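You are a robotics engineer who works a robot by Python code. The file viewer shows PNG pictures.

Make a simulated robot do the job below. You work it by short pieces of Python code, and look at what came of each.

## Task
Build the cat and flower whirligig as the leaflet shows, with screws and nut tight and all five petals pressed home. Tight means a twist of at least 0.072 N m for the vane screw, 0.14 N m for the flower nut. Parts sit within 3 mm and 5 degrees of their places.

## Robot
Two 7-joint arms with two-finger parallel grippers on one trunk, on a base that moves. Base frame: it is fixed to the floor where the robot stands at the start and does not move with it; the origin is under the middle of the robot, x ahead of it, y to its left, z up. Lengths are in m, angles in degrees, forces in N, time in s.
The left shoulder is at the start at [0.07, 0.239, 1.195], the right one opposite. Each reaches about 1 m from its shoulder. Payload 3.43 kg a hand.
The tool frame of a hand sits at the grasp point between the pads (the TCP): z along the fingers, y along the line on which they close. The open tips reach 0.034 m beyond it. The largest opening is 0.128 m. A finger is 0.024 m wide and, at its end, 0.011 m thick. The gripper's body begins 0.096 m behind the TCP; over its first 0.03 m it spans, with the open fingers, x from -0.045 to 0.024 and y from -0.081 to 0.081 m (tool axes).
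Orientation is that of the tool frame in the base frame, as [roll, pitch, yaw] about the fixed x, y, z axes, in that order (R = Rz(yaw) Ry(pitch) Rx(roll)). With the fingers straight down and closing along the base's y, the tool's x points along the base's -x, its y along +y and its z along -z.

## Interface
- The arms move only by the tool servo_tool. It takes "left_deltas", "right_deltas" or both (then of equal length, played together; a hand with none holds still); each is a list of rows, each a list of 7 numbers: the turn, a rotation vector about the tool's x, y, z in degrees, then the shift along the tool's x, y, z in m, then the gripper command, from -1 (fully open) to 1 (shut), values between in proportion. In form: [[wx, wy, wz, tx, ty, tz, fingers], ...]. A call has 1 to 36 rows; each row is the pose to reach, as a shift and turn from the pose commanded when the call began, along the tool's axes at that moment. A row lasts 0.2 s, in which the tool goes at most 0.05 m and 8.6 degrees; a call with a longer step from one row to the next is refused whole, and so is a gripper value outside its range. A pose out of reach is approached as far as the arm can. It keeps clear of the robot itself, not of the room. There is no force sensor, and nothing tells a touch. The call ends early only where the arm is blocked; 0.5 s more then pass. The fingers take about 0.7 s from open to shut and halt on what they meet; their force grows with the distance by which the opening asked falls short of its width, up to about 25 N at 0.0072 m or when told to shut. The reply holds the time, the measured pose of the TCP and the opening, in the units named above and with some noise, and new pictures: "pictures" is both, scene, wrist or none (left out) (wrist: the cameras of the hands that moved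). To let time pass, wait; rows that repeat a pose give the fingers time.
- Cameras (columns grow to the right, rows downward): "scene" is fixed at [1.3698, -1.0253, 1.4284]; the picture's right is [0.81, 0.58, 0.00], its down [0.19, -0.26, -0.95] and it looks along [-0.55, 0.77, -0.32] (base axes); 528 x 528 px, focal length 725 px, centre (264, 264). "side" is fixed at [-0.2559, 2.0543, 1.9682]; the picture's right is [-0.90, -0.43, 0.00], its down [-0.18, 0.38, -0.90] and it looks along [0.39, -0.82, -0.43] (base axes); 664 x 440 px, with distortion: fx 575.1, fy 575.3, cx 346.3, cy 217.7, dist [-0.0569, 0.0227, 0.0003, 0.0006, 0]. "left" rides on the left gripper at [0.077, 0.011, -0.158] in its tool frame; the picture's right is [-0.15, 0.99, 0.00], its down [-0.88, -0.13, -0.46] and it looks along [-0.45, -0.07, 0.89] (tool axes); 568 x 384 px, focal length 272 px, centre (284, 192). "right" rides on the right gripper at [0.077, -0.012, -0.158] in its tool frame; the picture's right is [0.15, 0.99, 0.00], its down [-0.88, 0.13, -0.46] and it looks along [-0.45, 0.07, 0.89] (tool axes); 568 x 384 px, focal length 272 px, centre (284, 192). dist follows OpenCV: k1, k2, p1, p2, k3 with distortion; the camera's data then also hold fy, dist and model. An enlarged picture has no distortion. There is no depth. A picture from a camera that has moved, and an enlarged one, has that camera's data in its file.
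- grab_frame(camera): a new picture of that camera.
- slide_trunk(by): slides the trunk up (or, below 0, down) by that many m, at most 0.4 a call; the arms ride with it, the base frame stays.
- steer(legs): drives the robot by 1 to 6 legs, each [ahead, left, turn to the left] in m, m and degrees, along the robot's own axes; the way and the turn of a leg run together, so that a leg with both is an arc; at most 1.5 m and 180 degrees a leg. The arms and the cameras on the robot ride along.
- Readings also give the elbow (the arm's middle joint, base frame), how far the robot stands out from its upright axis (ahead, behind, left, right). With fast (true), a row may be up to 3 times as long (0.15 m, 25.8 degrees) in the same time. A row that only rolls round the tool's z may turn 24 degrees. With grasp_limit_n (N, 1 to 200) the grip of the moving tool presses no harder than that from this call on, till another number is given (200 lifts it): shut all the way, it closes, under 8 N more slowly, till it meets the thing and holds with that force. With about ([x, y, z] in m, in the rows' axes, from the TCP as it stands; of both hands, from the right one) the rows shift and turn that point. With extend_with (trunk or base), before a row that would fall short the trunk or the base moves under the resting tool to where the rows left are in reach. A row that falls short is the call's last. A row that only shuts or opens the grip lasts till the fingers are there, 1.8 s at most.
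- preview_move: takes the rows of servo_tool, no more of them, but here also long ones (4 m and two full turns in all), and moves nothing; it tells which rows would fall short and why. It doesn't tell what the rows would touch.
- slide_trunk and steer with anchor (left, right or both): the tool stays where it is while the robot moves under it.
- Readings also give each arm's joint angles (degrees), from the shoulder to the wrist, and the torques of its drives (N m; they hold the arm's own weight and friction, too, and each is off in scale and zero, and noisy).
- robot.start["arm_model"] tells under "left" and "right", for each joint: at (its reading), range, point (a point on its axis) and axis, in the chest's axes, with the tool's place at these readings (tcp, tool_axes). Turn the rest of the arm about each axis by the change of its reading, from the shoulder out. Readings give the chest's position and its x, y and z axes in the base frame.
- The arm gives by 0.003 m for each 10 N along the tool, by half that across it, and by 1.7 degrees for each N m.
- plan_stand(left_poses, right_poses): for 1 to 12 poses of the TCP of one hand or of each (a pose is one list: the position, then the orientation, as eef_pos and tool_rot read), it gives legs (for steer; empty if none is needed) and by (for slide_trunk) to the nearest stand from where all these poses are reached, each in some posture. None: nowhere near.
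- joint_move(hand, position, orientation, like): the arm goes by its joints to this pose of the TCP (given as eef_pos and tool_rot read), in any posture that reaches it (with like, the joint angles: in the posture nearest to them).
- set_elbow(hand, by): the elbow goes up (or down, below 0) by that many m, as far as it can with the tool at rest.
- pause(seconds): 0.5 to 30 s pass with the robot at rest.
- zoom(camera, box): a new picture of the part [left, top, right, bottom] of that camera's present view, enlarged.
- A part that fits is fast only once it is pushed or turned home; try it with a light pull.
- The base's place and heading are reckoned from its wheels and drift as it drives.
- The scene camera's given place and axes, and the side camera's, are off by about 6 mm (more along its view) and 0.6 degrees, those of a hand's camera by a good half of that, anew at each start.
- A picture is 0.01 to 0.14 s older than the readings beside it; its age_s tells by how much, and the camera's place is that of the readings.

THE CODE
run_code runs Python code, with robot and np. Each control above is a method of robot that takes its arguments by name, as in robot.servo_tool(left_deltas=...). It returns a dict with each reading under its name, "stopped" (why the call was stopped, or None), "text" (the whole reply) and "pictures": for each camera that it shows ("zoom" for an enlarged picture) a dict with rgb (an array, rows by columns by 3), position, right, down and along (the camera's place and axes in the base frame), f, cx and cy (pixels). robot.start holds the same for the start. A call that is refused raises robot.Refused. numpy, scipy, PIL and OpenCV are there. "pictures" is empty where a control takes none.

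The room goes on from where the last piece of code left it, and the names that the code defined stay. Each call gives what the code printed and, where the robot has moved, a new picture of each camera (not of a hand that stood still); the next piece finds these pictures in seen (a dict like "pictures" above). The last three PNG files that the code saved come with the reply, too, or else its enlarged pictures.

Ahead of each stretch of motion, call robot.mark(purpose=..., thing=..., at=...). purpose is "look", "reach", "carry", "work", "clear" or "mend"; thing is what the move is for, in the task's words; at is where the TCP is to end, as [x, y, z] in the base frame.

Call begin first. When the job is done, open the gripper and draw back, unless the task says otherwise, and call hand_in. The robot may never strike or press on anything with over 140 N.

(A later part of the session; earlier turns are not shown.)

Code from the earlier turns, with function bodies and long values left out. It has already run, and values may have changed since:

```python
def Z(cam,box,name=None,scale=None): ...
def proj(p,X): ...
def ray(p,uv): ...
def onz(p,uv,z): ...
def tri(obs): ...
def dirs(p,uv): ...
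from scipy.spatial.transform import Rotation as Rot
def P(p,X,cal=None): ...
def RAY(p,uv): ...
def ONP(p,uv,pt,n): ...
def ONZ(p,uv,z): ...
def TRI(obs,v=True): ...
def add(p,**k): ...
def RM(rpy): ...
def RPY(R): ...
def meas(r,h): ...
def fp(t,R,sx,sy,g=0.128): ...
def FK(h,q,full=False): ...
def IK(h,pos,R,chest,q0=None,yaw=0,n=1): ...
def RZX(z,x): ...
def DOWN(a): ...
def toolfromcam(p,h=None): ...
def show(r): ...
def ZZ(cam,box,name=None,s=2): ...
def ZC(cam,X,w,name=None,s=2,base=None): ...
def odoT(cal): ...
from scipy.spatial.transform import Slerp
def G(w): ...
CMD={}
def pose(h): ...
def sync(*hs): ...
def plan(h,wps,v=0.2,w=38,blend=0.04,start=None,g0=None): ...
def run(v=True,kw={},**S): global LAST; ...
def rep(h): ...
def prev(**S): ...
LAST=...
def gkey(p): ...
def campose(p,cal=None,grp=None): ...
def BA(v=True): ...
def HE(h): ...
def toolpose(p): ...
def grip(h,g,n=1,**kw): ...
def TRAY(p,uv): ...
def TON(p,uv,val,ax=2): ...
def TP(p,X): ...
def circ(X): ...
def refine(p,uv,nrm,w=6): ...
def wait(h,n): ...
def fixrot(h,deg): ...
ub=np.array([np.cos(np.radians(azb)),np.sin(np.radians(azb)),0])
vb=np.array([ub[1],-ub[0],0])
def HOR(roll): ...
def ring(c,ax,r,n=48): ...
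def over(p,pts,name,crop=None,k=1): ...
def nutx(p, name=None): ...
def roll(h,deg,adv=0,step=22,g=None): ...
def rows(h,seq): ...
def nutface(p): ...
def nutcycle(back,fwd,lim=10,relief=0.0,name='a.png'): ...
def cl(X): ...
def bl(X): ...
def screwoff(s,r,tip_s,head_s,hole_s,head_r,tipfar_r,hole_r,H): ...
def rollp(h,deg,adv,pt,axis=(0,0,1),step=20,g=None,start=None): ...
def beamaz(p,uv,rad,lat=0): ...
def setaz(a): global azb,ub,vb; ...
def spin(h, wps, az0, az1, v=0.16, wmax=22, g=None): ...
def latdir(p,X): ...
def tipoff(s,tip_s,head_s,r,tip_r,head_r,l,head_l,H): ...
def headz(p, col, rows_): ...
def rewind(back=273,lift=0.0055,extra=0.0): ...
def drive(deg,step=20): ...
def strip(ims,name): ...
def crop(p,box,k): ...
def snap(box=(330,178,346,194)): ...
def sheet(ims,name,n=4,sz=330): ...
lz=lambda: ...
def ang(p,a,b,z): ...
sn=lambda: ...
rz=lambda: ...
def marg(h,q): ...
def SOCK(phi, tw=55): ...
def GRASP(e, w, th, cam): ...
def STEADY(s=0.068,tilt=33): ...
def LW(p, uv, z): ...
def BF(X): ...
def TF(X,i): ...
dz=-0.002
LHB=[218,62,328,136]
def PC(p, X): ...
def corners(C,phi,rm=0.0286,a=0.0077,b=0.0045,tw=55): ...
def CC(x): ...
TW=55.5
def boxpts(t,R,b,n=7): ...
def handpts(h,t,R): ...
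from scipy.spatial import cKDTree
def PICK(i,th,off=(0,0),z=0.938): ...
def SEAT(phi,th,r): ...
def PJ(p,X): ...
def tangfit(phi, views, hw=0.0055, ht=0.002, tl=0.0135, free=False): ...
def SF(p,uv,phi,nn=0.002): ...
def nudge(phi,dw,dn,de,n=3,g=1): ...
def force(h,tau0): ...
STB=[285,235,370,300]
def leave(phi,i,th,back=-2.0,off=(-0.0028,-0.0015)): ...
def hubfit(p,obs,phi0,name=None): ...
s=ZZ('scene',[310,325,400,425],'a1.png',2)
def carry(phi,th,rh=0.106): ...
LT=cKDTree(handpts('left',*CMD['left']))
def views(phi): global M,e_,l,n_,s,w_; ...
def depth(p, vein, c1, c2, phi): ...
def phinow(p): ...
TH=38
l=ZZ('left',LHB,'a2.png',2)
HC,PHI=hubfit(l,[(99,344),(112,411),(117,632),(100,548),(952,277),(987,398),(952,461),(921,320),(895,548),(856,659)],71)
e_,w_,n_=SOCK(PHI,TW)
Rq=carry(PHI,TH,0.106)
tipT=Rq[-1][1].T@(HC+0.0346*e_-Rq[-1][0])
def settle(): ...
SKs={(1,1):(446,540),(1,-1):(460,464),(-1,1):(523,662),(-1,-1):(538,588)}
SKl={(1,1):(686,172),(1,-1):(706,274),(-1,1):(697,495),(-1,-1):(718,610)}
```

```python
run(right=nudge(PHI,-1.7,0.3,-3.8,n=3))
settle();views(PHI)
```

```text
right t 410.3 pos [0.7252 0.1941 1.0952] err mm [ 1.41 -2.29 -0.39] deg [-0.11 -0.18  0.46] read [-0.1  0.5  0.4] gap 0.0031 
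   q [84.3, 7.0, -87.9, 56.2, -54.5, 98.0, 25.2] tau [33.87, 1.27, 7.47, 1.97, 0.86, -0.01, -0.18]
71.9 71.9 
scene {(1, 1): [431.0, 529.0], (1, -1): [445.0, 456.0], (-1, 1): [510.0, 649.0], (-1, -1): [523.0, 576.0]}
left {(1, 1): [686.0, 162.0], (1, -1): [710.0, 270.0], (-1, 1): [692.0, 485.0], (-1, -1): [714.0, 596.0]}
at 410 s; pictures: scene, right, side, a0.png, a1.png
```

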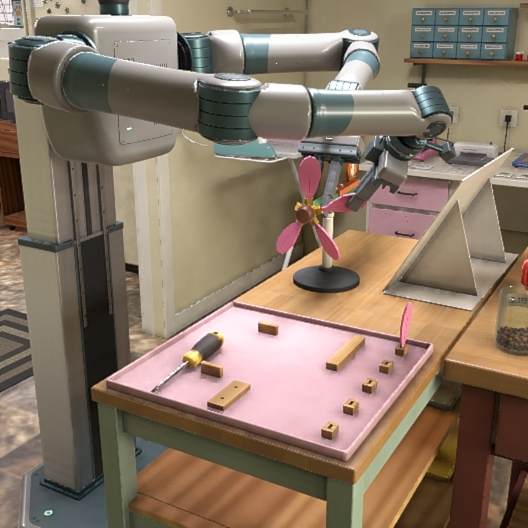

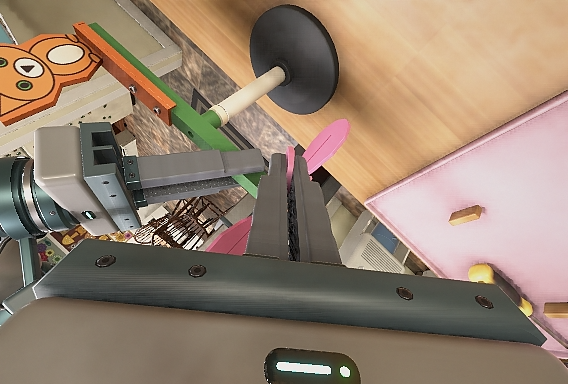

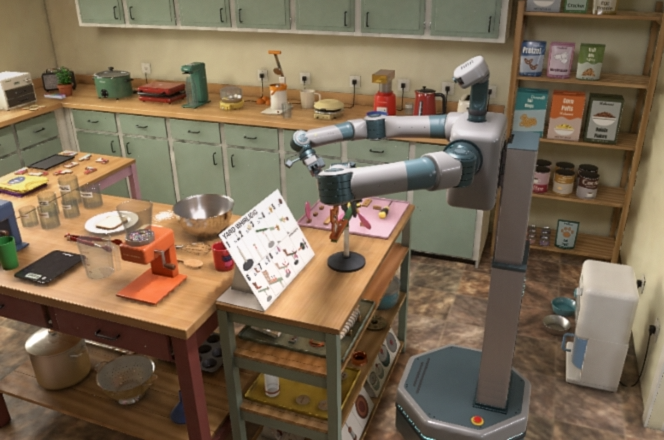

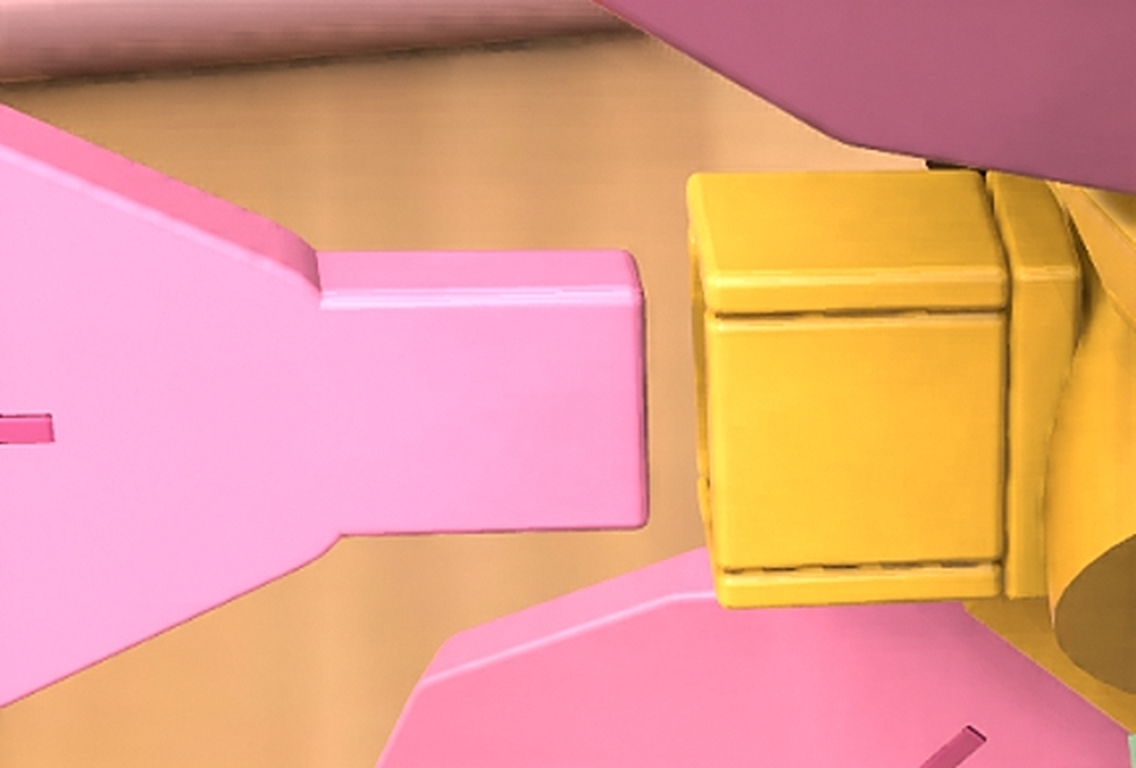

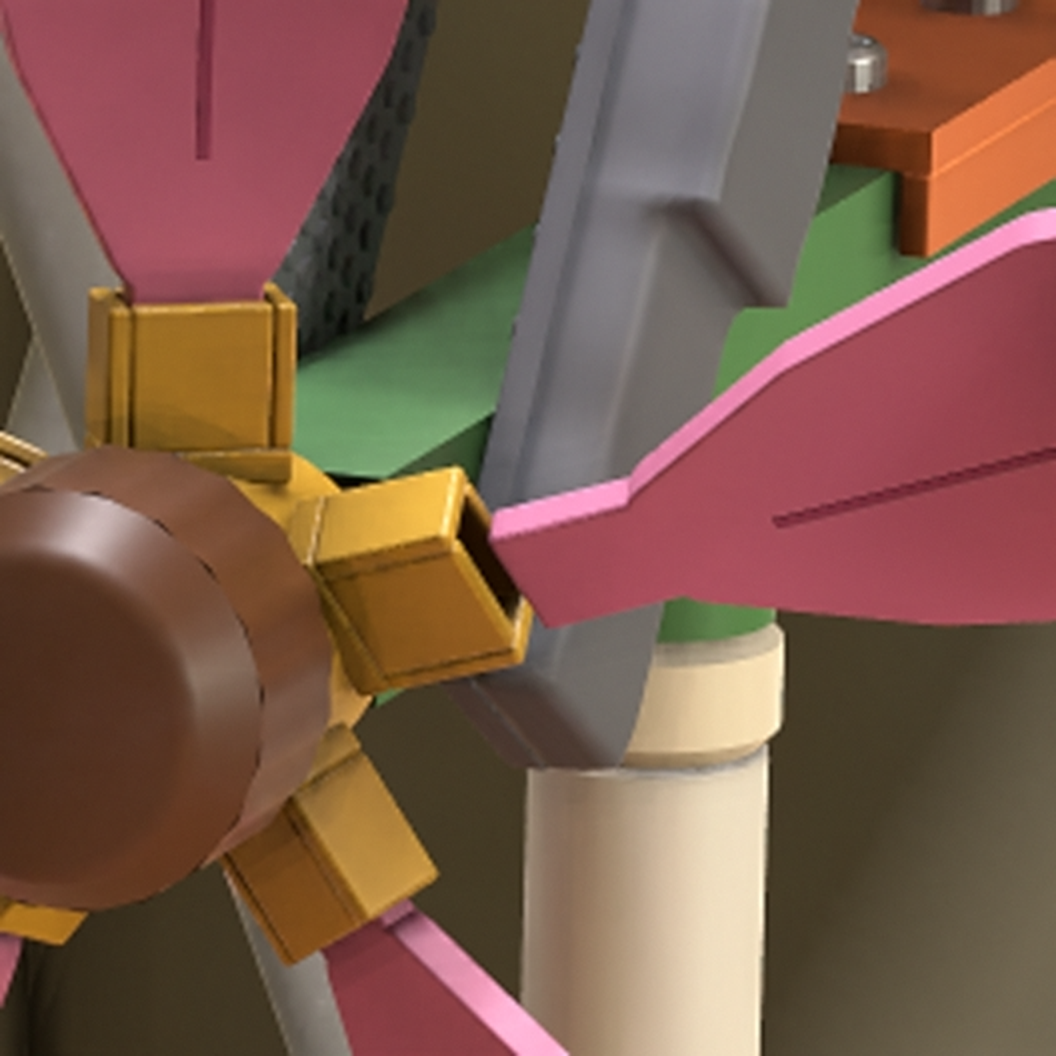

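```python
x=tangfit(PHI,[(s,SKs,{(1,1,0):(490,543),(-1,1,0):(549,630),(1,-1,0):(493,511),(1,1,1):(629,504),(-1,1,1):(684,597)}),
 (l,SKl,{(1,-1,0):(645,296),(-1,-1,0):(650,529),(1,1,0):(634,249),(1,-1,1):(321,300),(-1,-1,1):(341,536)})],tl=0.013)
tau0=np.array(LAST['right_joint torques'])
t,R=CMD['right'];d=(0.7*(-0.1-x[0])*w_+0.7*(0.25-x[1])*n_)/1000;print(d)
robot.mark(purpose='work',thing='petal 4',at=[float(v) for v in t-0.015*e_])
if np.linalg.norm(d)<0.0012:
    run(right=[(t+d-0.0006*e_,R,1),(t+d-0.0016*e_,R,1),(t+d-(x[2]+1.8)/1000*e_,R,1)]);print(force('right',tau0))
    views(PHI)
```

```text
scene socket off [14.6 11. ] res [[1.0, -0.0], [1.0, -3.0], [-1.0, 2.0], [0.0, 1.0]]
left socket off [1.3 9.4] res [[-2.0, 0.0], [-5.0, -5.0], [4.0, 0.0], [3.0, 5.0]]
w,n,e mm, lean deg [-0.52  0.85  2.32  0.23] res [-4.0, 0.0, -5.0, -0.0, -0.0, -3.0, -2.0, 5.0, -0.0, -1.0, 1.0, 2.0, 0.0, 3.0, 1.0, -1.0, -5.0, -1.0, -5.0, 1.0]
[-0.0002  0.0002  0.0005]
right t 411.4 pos [0.7192 0.1944 1.0937] err mm [-0.51 -1.37 -1.  ] deg [-0.04 -0.29  0.4 ] read [1.1 0.3 0.9] gap 0.0031 
   q [84.1, 7.6, -87.9, 58.1, -54.5, 97.2, 26.1] tau [33.02, 1.08, 7.13, 1.89, 0.88, 0.11, -0.13]
[-1.  -0.2 -0.8]
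scene {(1, 1): [431.0, 529.0], (1, -1): [445.0, 456.0], (-1, 1): [510.0, 649.0], (-1, -1): [523.0, 576.0]}
left {(1, 1): [686.0, 162.0], (1, -1): [710.0, 270.0], (-1, 1): [692.0, 485.0], (-1, -1): [714.0, 596.0]}
at 411 s; pictures: scene, right, side, a0.png, a1.png
```

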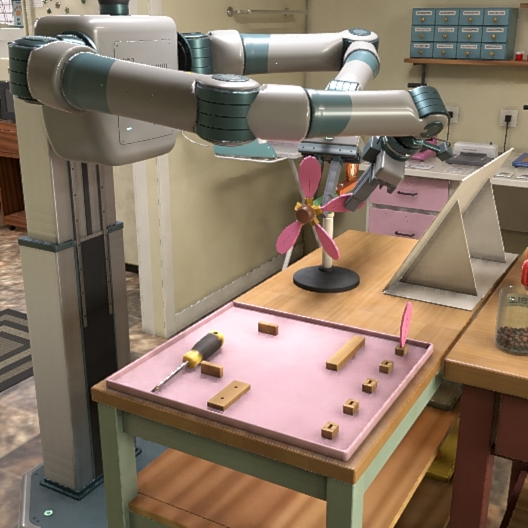

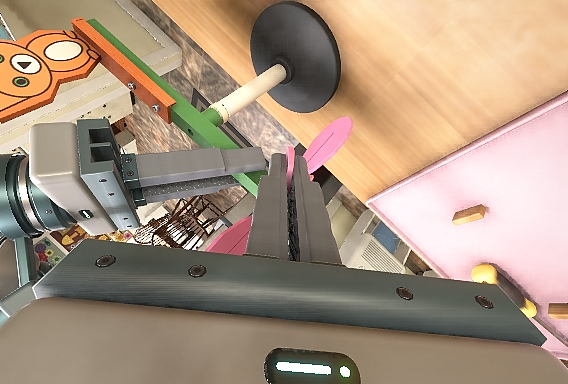

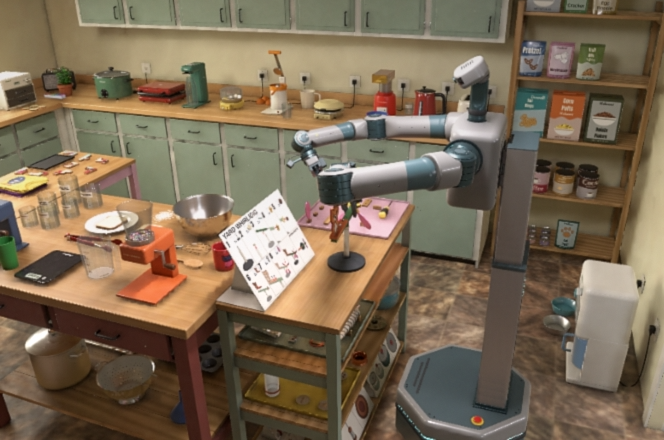

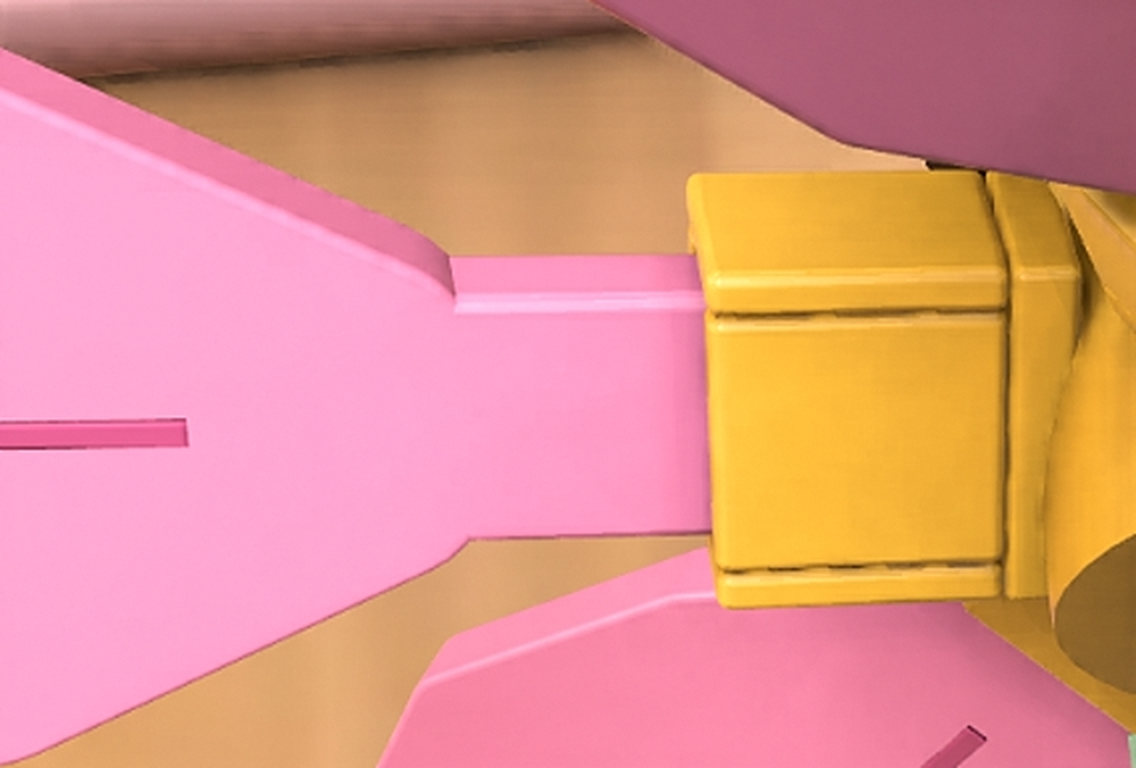

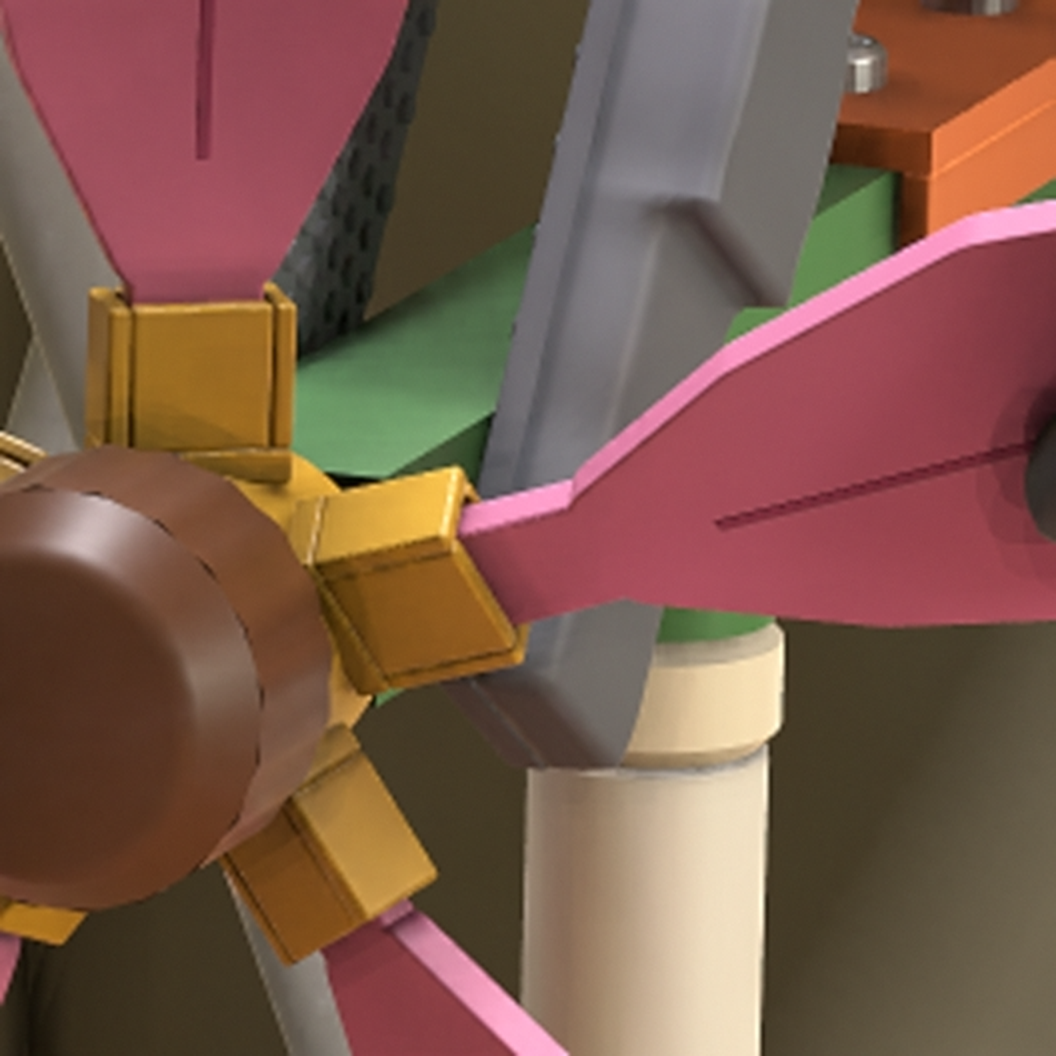

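```python
t,R=CMD['right'];b0=ZZ('scene',STB)
run(right=[(t-d/1000*e_,R,1) for d in(3,6,9,11,12.5,13.3)]);print(force('right',tau0))
b1=ZZ('scene',STB);sheet([b0['rgb'],b1['rgb']],'a2.png',n=2,sz=600)
views(PHI)
```

```text
right t 412.8 pos [0.71   0.1921 1.0915] err mm [ 2.64 -1.36  1.17] deg [-0.04 -0.12  0.24] read [-0.3  0.8 -0.1] gap 0.0031 
   q [83.7, 9.0, -87.9, 61.6, -54.5, 95.8, 27.9] tau [31.38, 0.43, 7.08, 3.59, 1.16, 0.32, -0.13]
[-4.   0.2 -1.9]
scene {(1, 1): [431.0, 529.0], (1, -1): [445.0, 456.0], (-1, 1): [510.0, 649.0], (-1, -1): [523.0, 576.0]}
left {(1, 1): [686.0, 162.0], (1, -1): [710.0, 270.0], (-1, 1): [692.0, 485.0], (-1, -1): [714.0, 596.0]}
at 413 s; pictures: scene, right, side, a2.png, a0.png, a1.png
```

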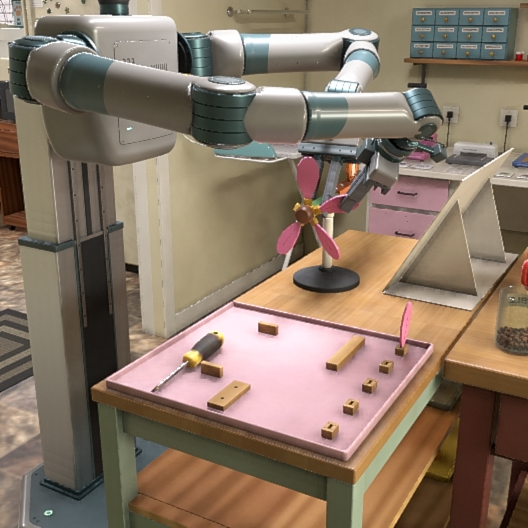

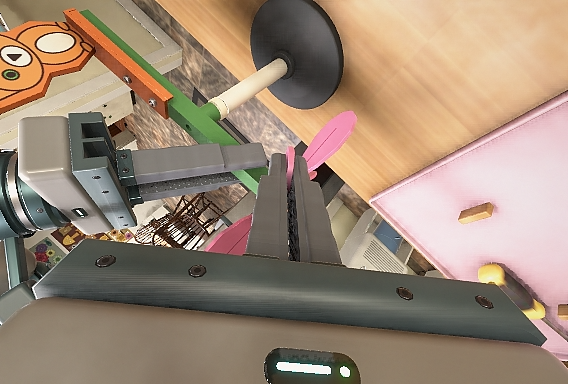

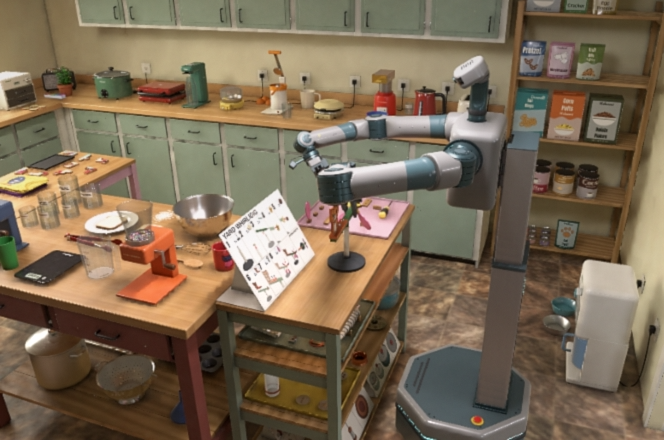

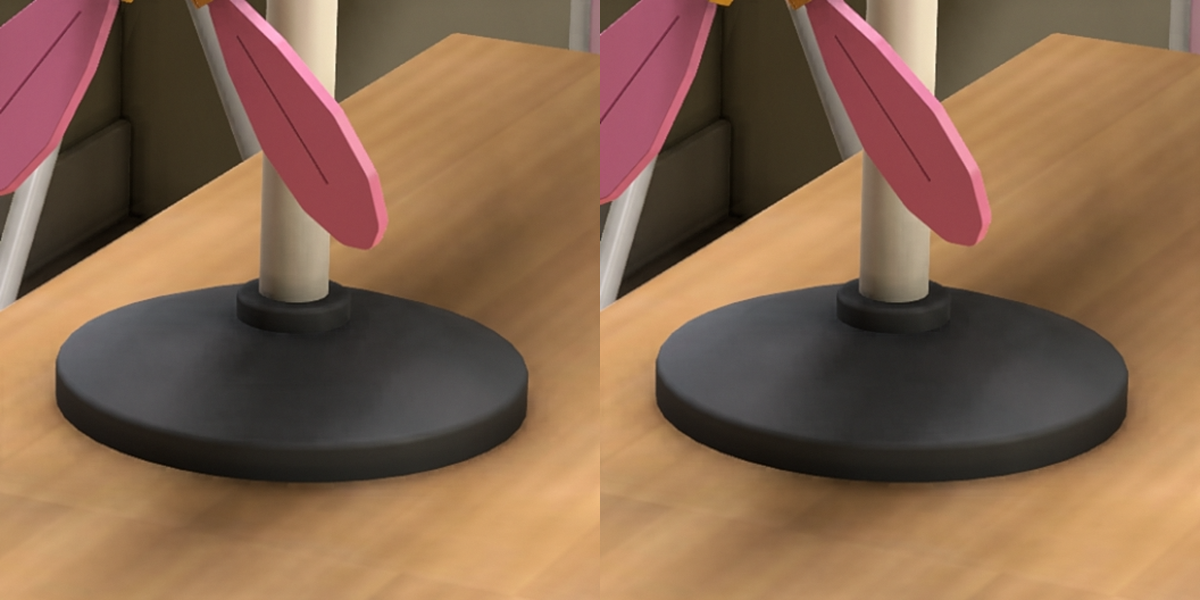

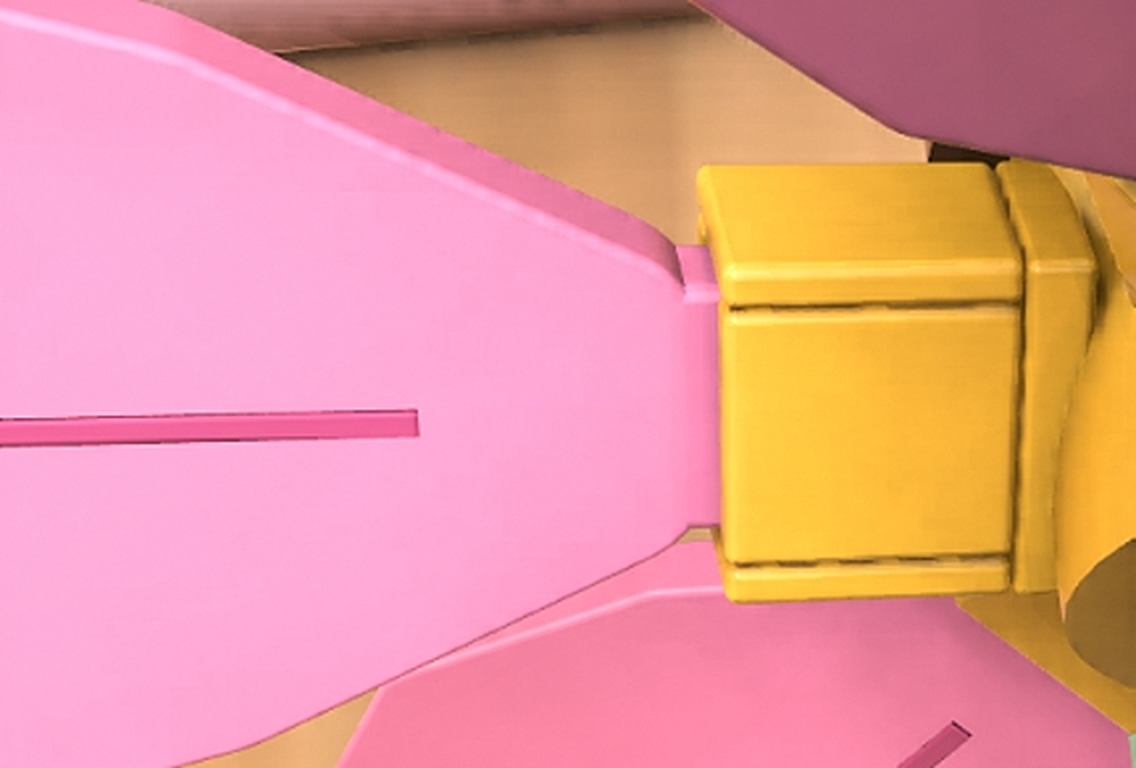

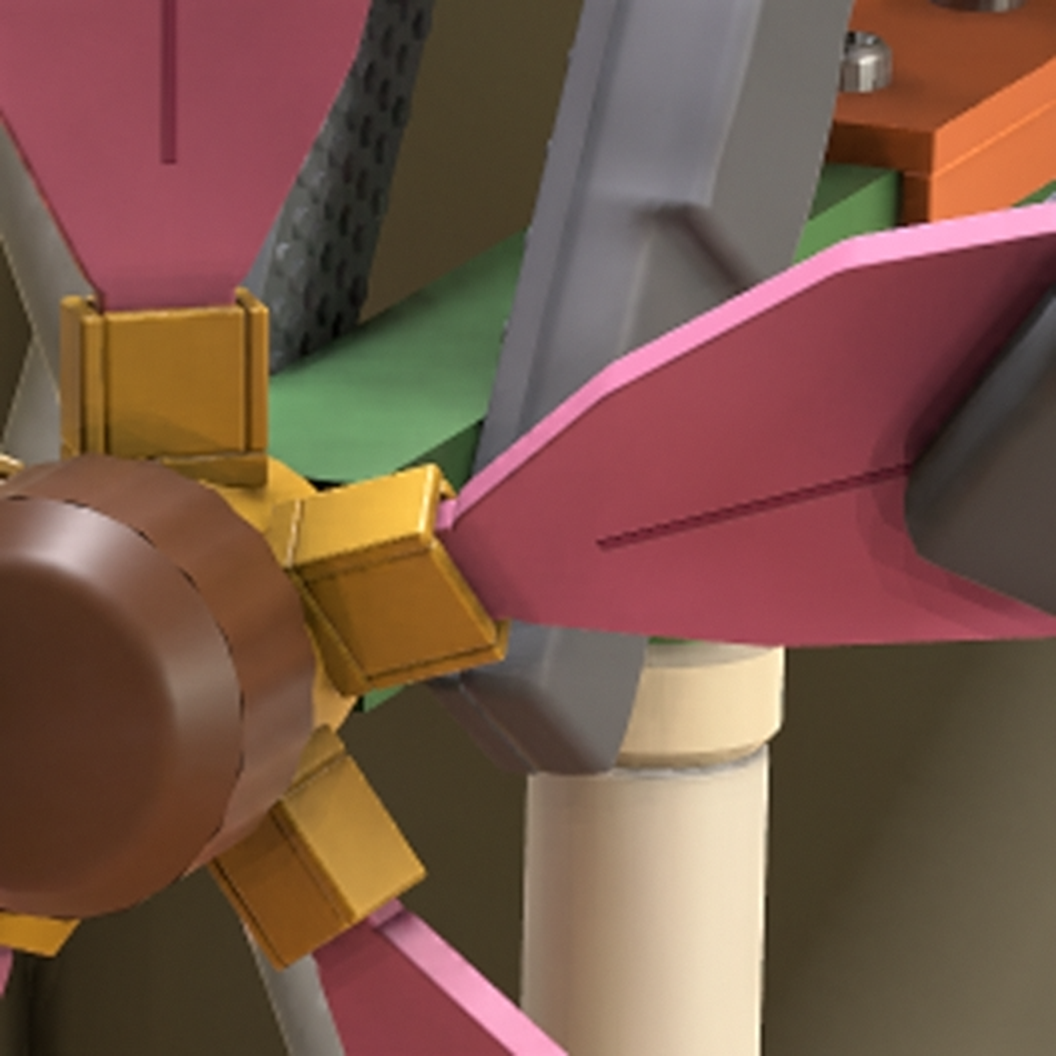

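```python
print('petal4',depth(s,(598,546),(420,540),(499,662),PHI))
t,R=CMD['right']
run(right=[(t+d/1000*e_,R,1) for d in(-1.5,-1.6,1.5,5,8)]);print(force('right',tau0))
views(PHI)
```

```text
petal4 12.698151909667907
right t 414.2 pos [0.7149 0.1935 1.0913] err mm [ 0.09 -1.4  -1.68] deg [-0.19  0.07  0.56] read [-2.5  1.3  0.6] gap 0.0031 
   q [83.8, 8.2, -87.9, 59.7, -54.4, 96.8, 27.0] tau [34.05, 1.35, 8.64, 1.26, 0.41, -0.73, -0.03]
[ 3.5  1.7 -0.2]
scene {(1, 1): [431.0, 529.0], (1, -1): [445.0, 456.0], (-1, 1): [510.0, 649.0], (-1, -1): [523.0, 576.0]}
left {(1, 1): [686.0, 162.0], (1, -1): [710.0, 270.0], (-1, 1): [692.0, 485.0], (-1, -1): [714.0, 596.0]}
at 414 s; pictures: scene, right, side, a0.png, a1.png
```

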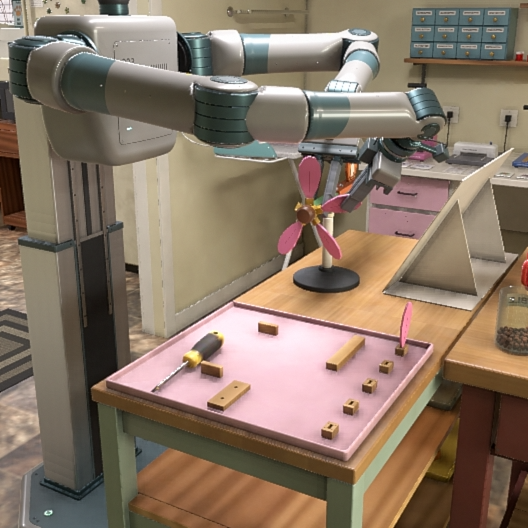

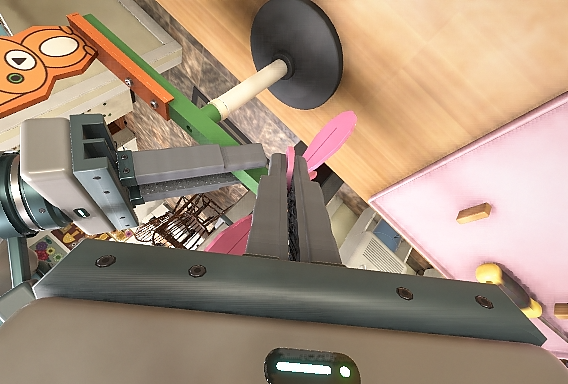

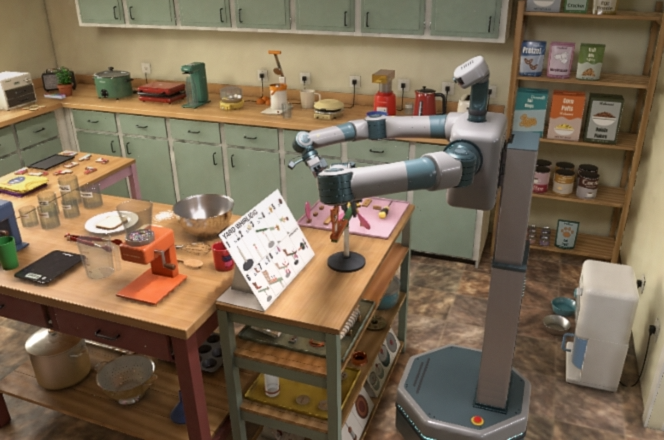

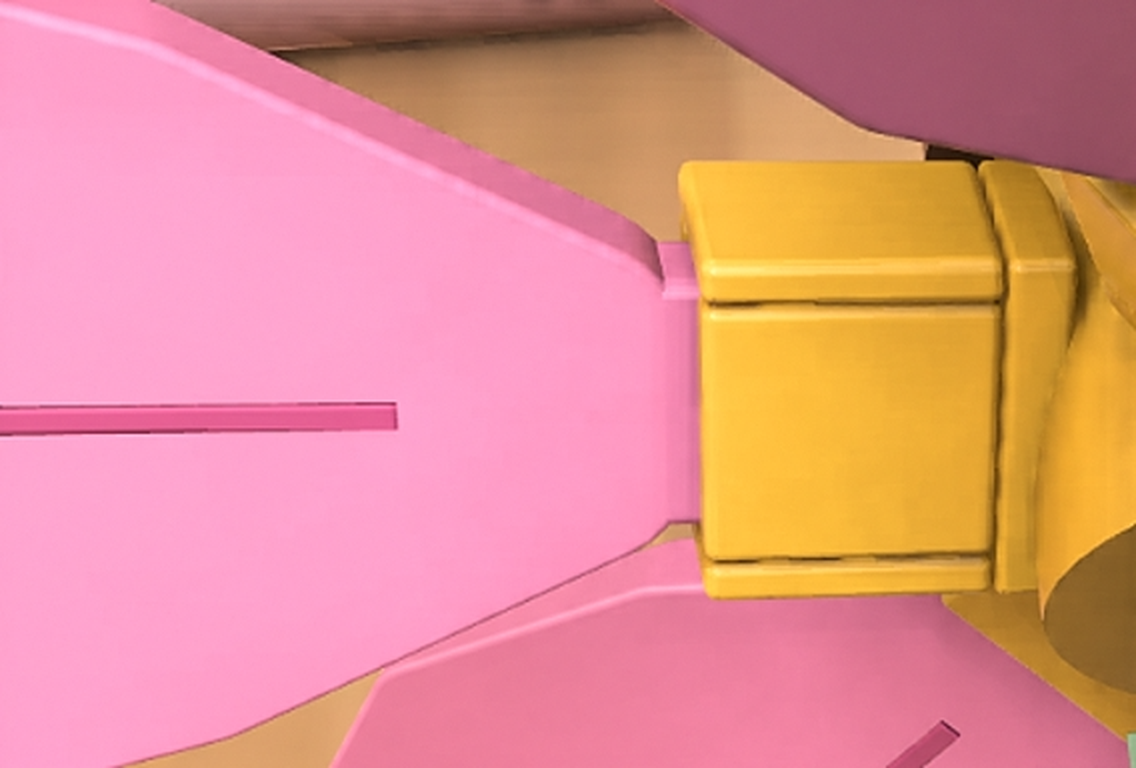

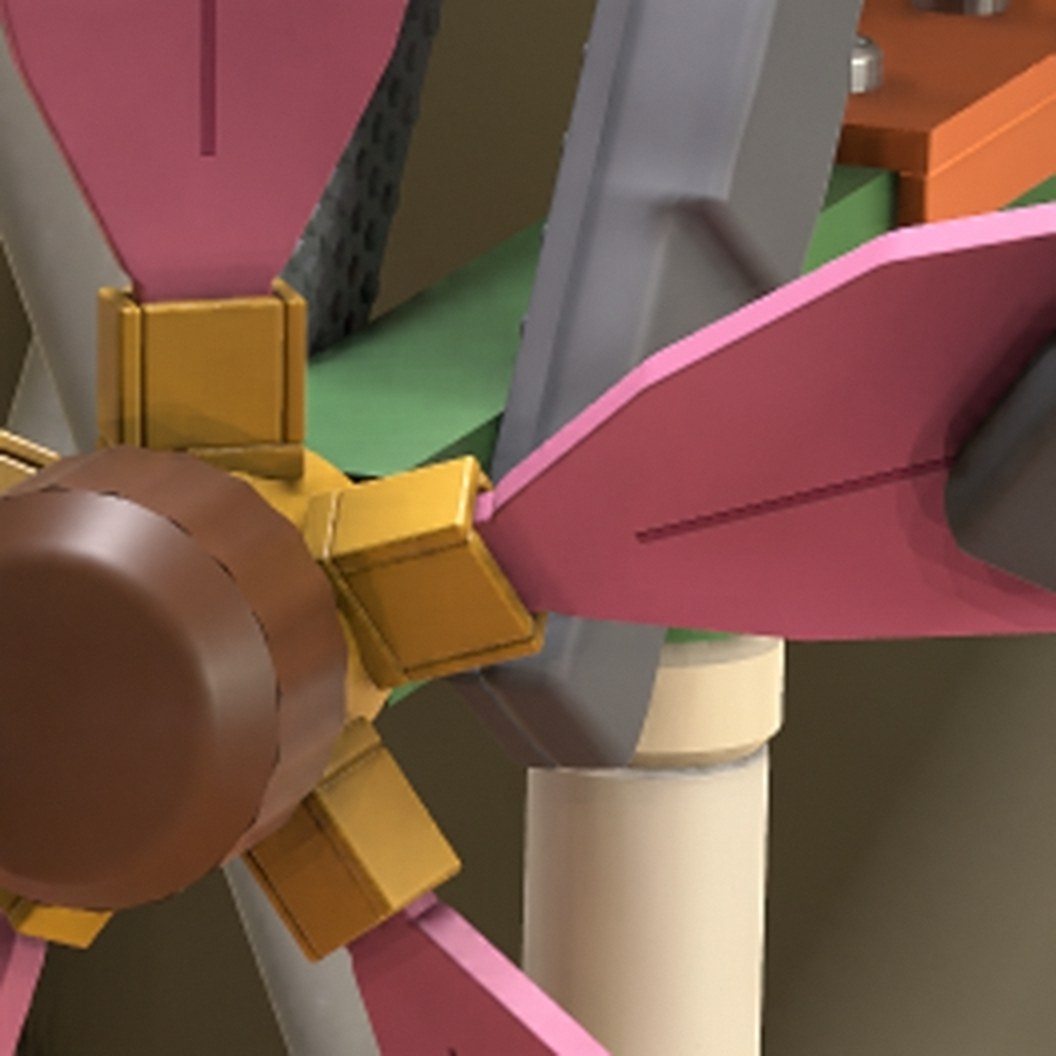

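```python
def leave(phi,i,th,back=-2.0,off=(-0.0028,-0.0015)):
    e_=SOCK(phi,TW)[0];t,R=CMD['right'];t=t+back/1000*e_;gp=G(0.026)
    tp,Rp=PICK(i,th,off);sl=Slerp([0,1],Rot.from_matrix([R,Rp]));out=t-R[:,2]*0.06
    mid=np.r_[out[:2]*0.5+tp[:2]*0.5+[0,-0.05],1.10]
    return [(t,R,1),(t,R,gp),(t,R,gp)]+plan('right',[(out,R,gp,0.18),(mid,sl(0.5).as_matrix(),gp,0.25),(tp-Rp[:,2]*0.085,Rp,gp,0.25),(tp-Rp[:,2]*0.055,Rp,gp,0.1)],start=(t,R),g0=gp),tp
TH=22;Rq,tp=leave(PHI,4,TH,back=-2.5,off=(-0.0017,-0.0013))
robot.mark(purpose='reach',thing='petal 5',at=[float(x) for x in tp])
run(right=Rq)
r=ZZ('right',[220,60,350,200],'a1.png',2)
l=ZZ('left',LHB,'a2.png',2)
```

```text
right t 418.8 pos [0.9013 0.0175 1.0108] err mm [ 1.93 -2.6   3.27] deg [-0.15 -0.07 -0.08] read [-1.3  0.1 -2.2] gap 0.0259 
   q [79.2, 26.6, -83.8, 61.5, -80.6, 74.3, -58.7] tau [33.47, 2.05, 7.76, 2.48, 0.46, -0.4, -0.14]
at 419 s; pictures: scene, right, side, a1.png, a2.png
```

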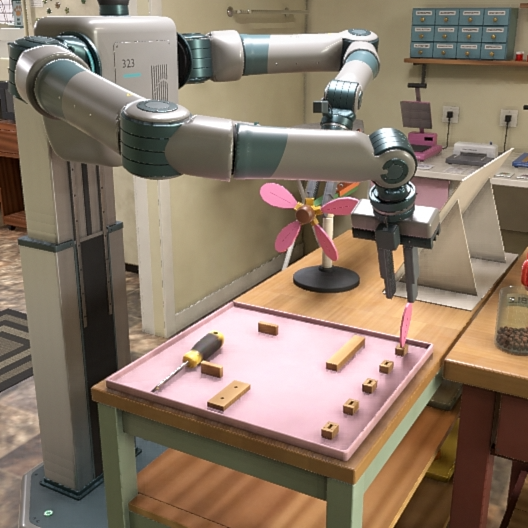

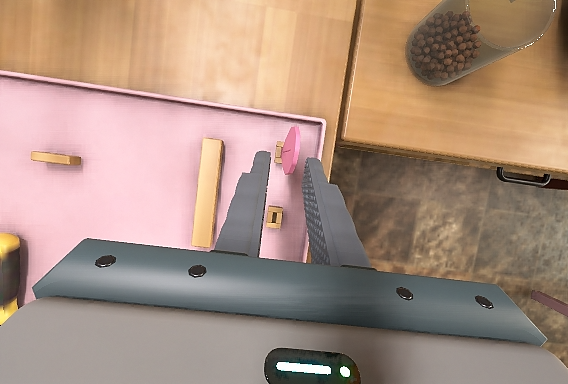

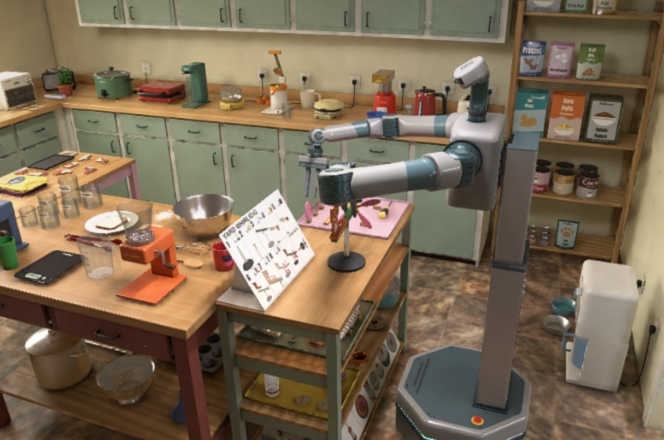

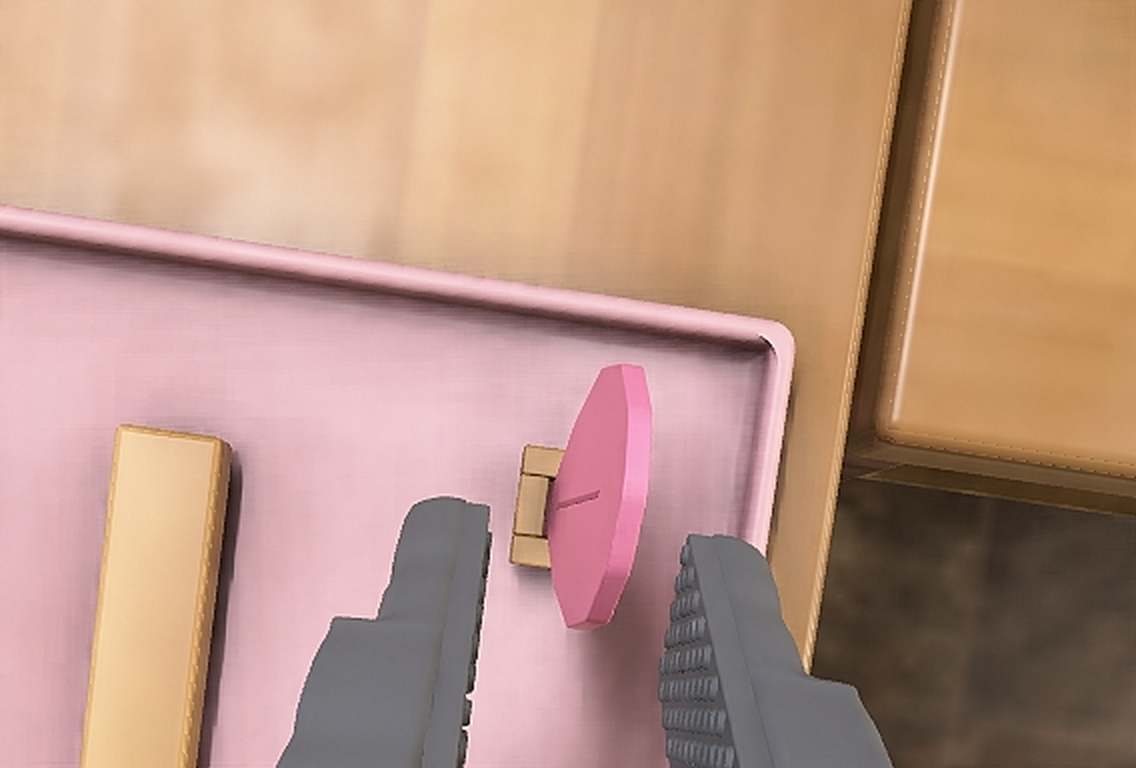

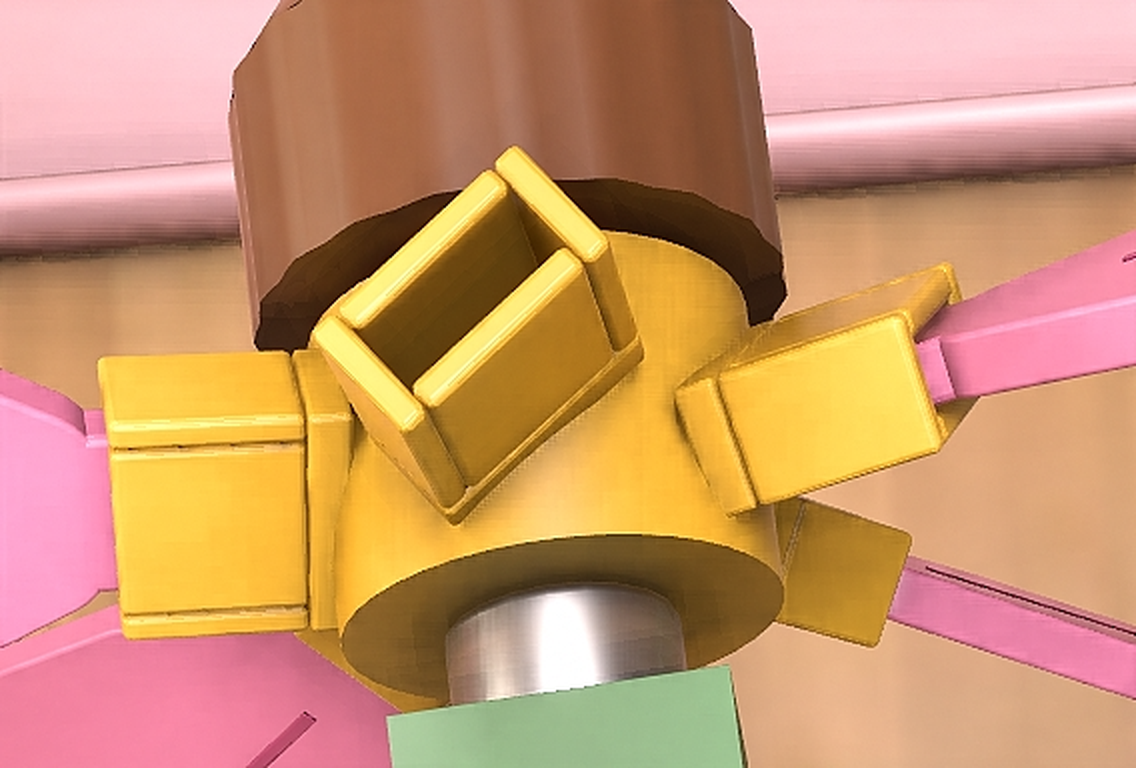

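```python
o=[]
for uv,z in[((630,365),0.930),((585,628),0.930),((524,445),0.882),((510,562),0.882)]: o.append(TF(LW(r,uv,z+dz),4));print(uv,o[-1])
HC,PHI=hubfit(l,[(514,143),(612,245),(408,429),(309,332),(97,357),(120,640),(947,260),(944,452),(914,534),(876,648)],2)
off=((o[2][0]+o[3][0])/2+9.3,(o[2][1]+o[3][1])/2);print(off)
tp,Rp=PICK(4,TH,(np.clip(off[0],-2.5,0)/1000,np.clip(off[1],-2.5,0.5)/1000))
run(right=plan('right',[(tp-Rp[:,2]*0.02,Rp,G(0.023),0.1),(tp,Rp,G(0.02),0.07)])+[(tp,Rp,1)]*3)
settle()
s=ZZ('scene',[360,275,440,365],'a1.png',2)
```

```text
(630, 365) [  5.1  24.  928. ]
(585, 628) [  3.5 -21.3 928. ]
(524, 445) [-10.1  12.8 880. ]
(510, 562) [ -9.8 -10.9 880. ]
[ 0.1179 -0.      1.0501  2.6897] [0, 1, 3, 2, 4, 7, 16, 19, 14, 15] [[-4.0, 0.0], [-5.0, -2.0], [-1.0, -2.0], [3.0, -7.0], [0.0, 1.0], [3.0, -2.0], [5.0, 2.0], [-1.0, 1.0], [-0.0, 4.0], [-0.0, 4.0]]
(np.float64(-0.6499999999999986), np.float64(0.9500000000000002))
right t 421.4 pos [0.8985 0.0416 0.9601] err mm [ 0.56 -0.91  3.53] deg [ 0.04 -0.07 -0.01] read [-0.5 -1.9 -1.8] gap 0.0031 
   q [75.4, 23.2, -84.5, 57.8, -82.1, 70.5, -60.1] tau [34.58, 1.86, 7.17, 1.98, 0.49, -0.45, -0.15]
-2.3 -2.3
at 422 s; pictures: scene, right, side, a1.png
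```

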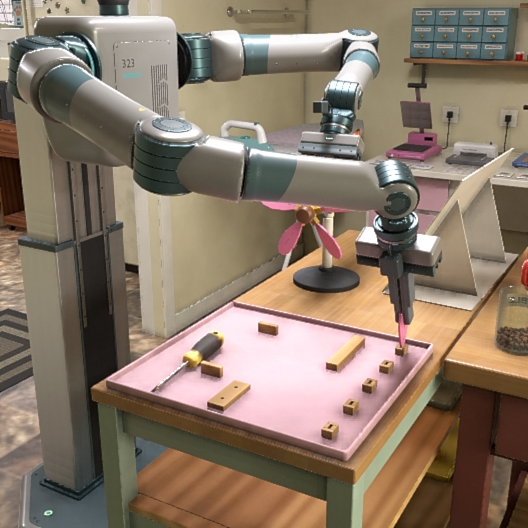

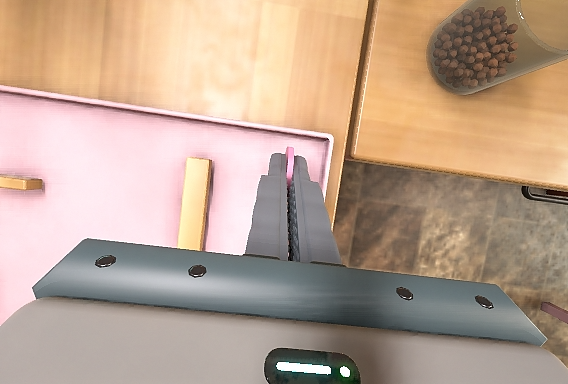

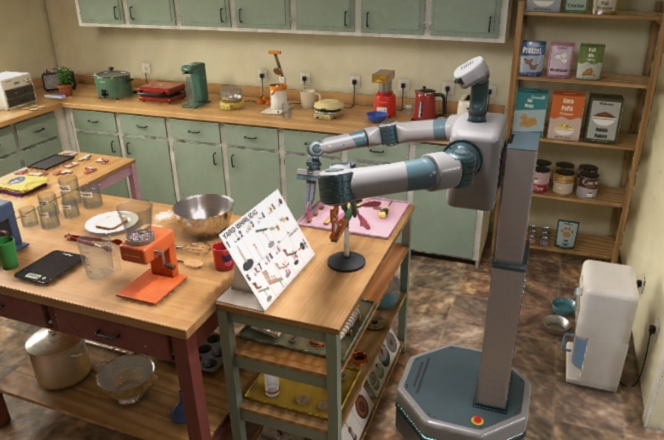

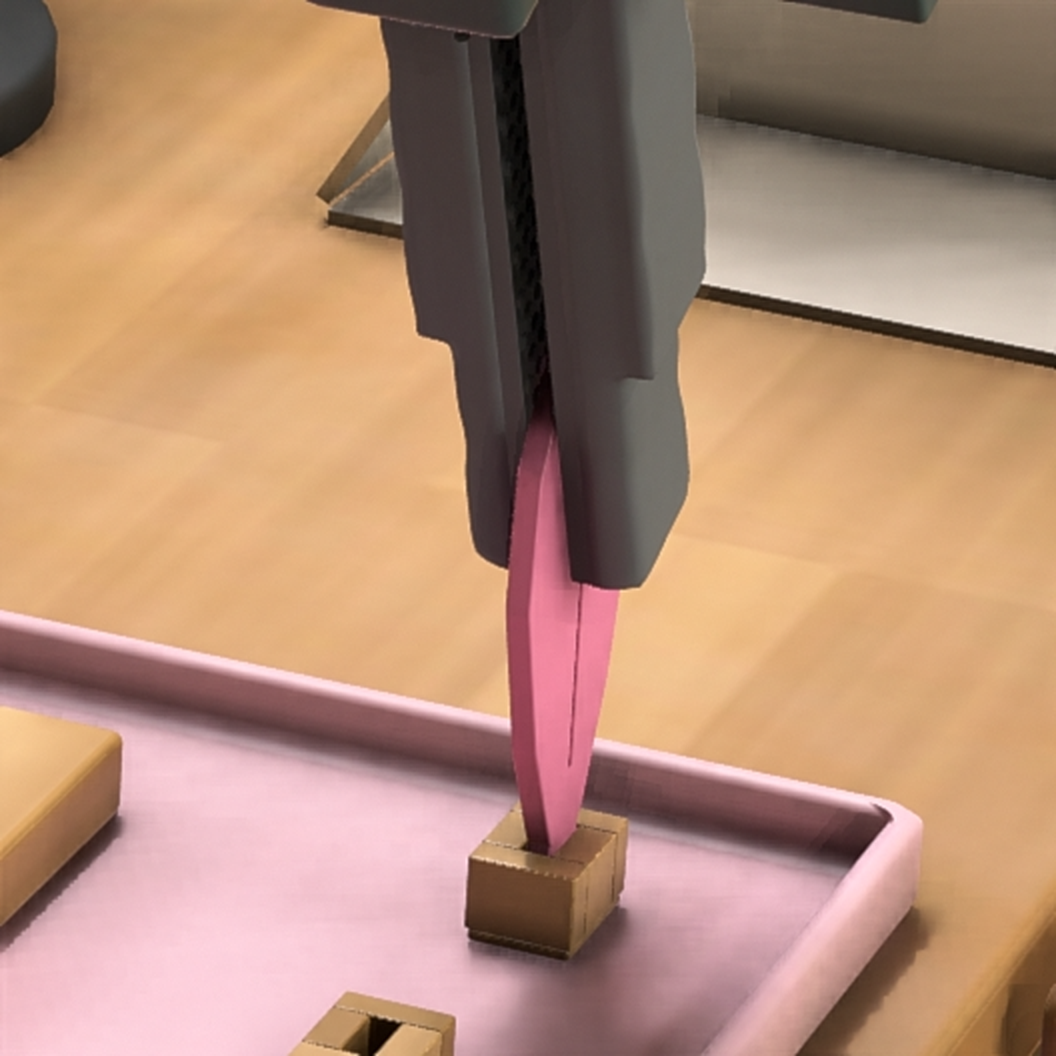

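```python
PHI=-0.5;e_,w_,n_=SOCK(PHI,TW);OFFW=np.array([0.0008,0.0024,0.0])
Rq=carry(PHI,TH,0.107)
fl=np.array([HC+r_*SOCK(72*k,TW)[0]+u*SOCK(72*k,TW)[1] for k in range(1,5) for r_ in np.linspace(0.03,0.113,18) for u in np.linspace(-0.023,0.023,9)]);FT=cKDTree(fl)
tE,RE=Rq[-1][:2];pet=(np.array([HC+r_*e_+u*w_*min(1,(r_-0.03)/0.045) for r_ in np.linspace(0.035,0.13,18) for u in np.linspace(-0.023,0.023,9)])-tE)@RE
c1=min(FT.query(a+pet@b.T)[0].min() for a,b,g in Rq[:-4]);c2=min(LT.query(handpts('right',a,b))[0].min() for a,b,g in Rq);print(c1,c2)
prev(right=Rq)
if c1>0.02 and c2>0.015:
    robot.mark(purpose='carry',thing='petal 5',at=[float(x) for x in SEAT(PHI,TH,0.088)[0]])
    run(right=Rq);settle();views(PHI)
```

```text
0.045873154264848955 0.03617474832391071
every row is in reach
right t 425.3 pos [0.61   0.1776 1.1771] err mm [ 0.59 -0.18  1.45] deg [-0.05 -0.07  0.12] read [-1.7  0.6 -1.1] gap 0.0031 
   q [98.4, 18.8, -87.2, 126.0, -101.6, 81.9, 69.7] tau [26.26, 0.96, 8.4, -0.11, -0.4, -0.26, -0.31]
-2.8 -2.8 
scene {(1, 1): [458.0, 597.0], (1, -1): [437.0, 573.0], (-1, 1): [636.0, 589.0], (-1, -1): [614.0, 566.0]}
left {(1, 1): [680.0, 248.0], (1, -1): [830.0, 405.0], (-1, 1): [374.0, 518.0], (-1, -1): [522.0, 677.0]}
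at 426 s; pictures: scene, right, side, a0.png, a1.png
```

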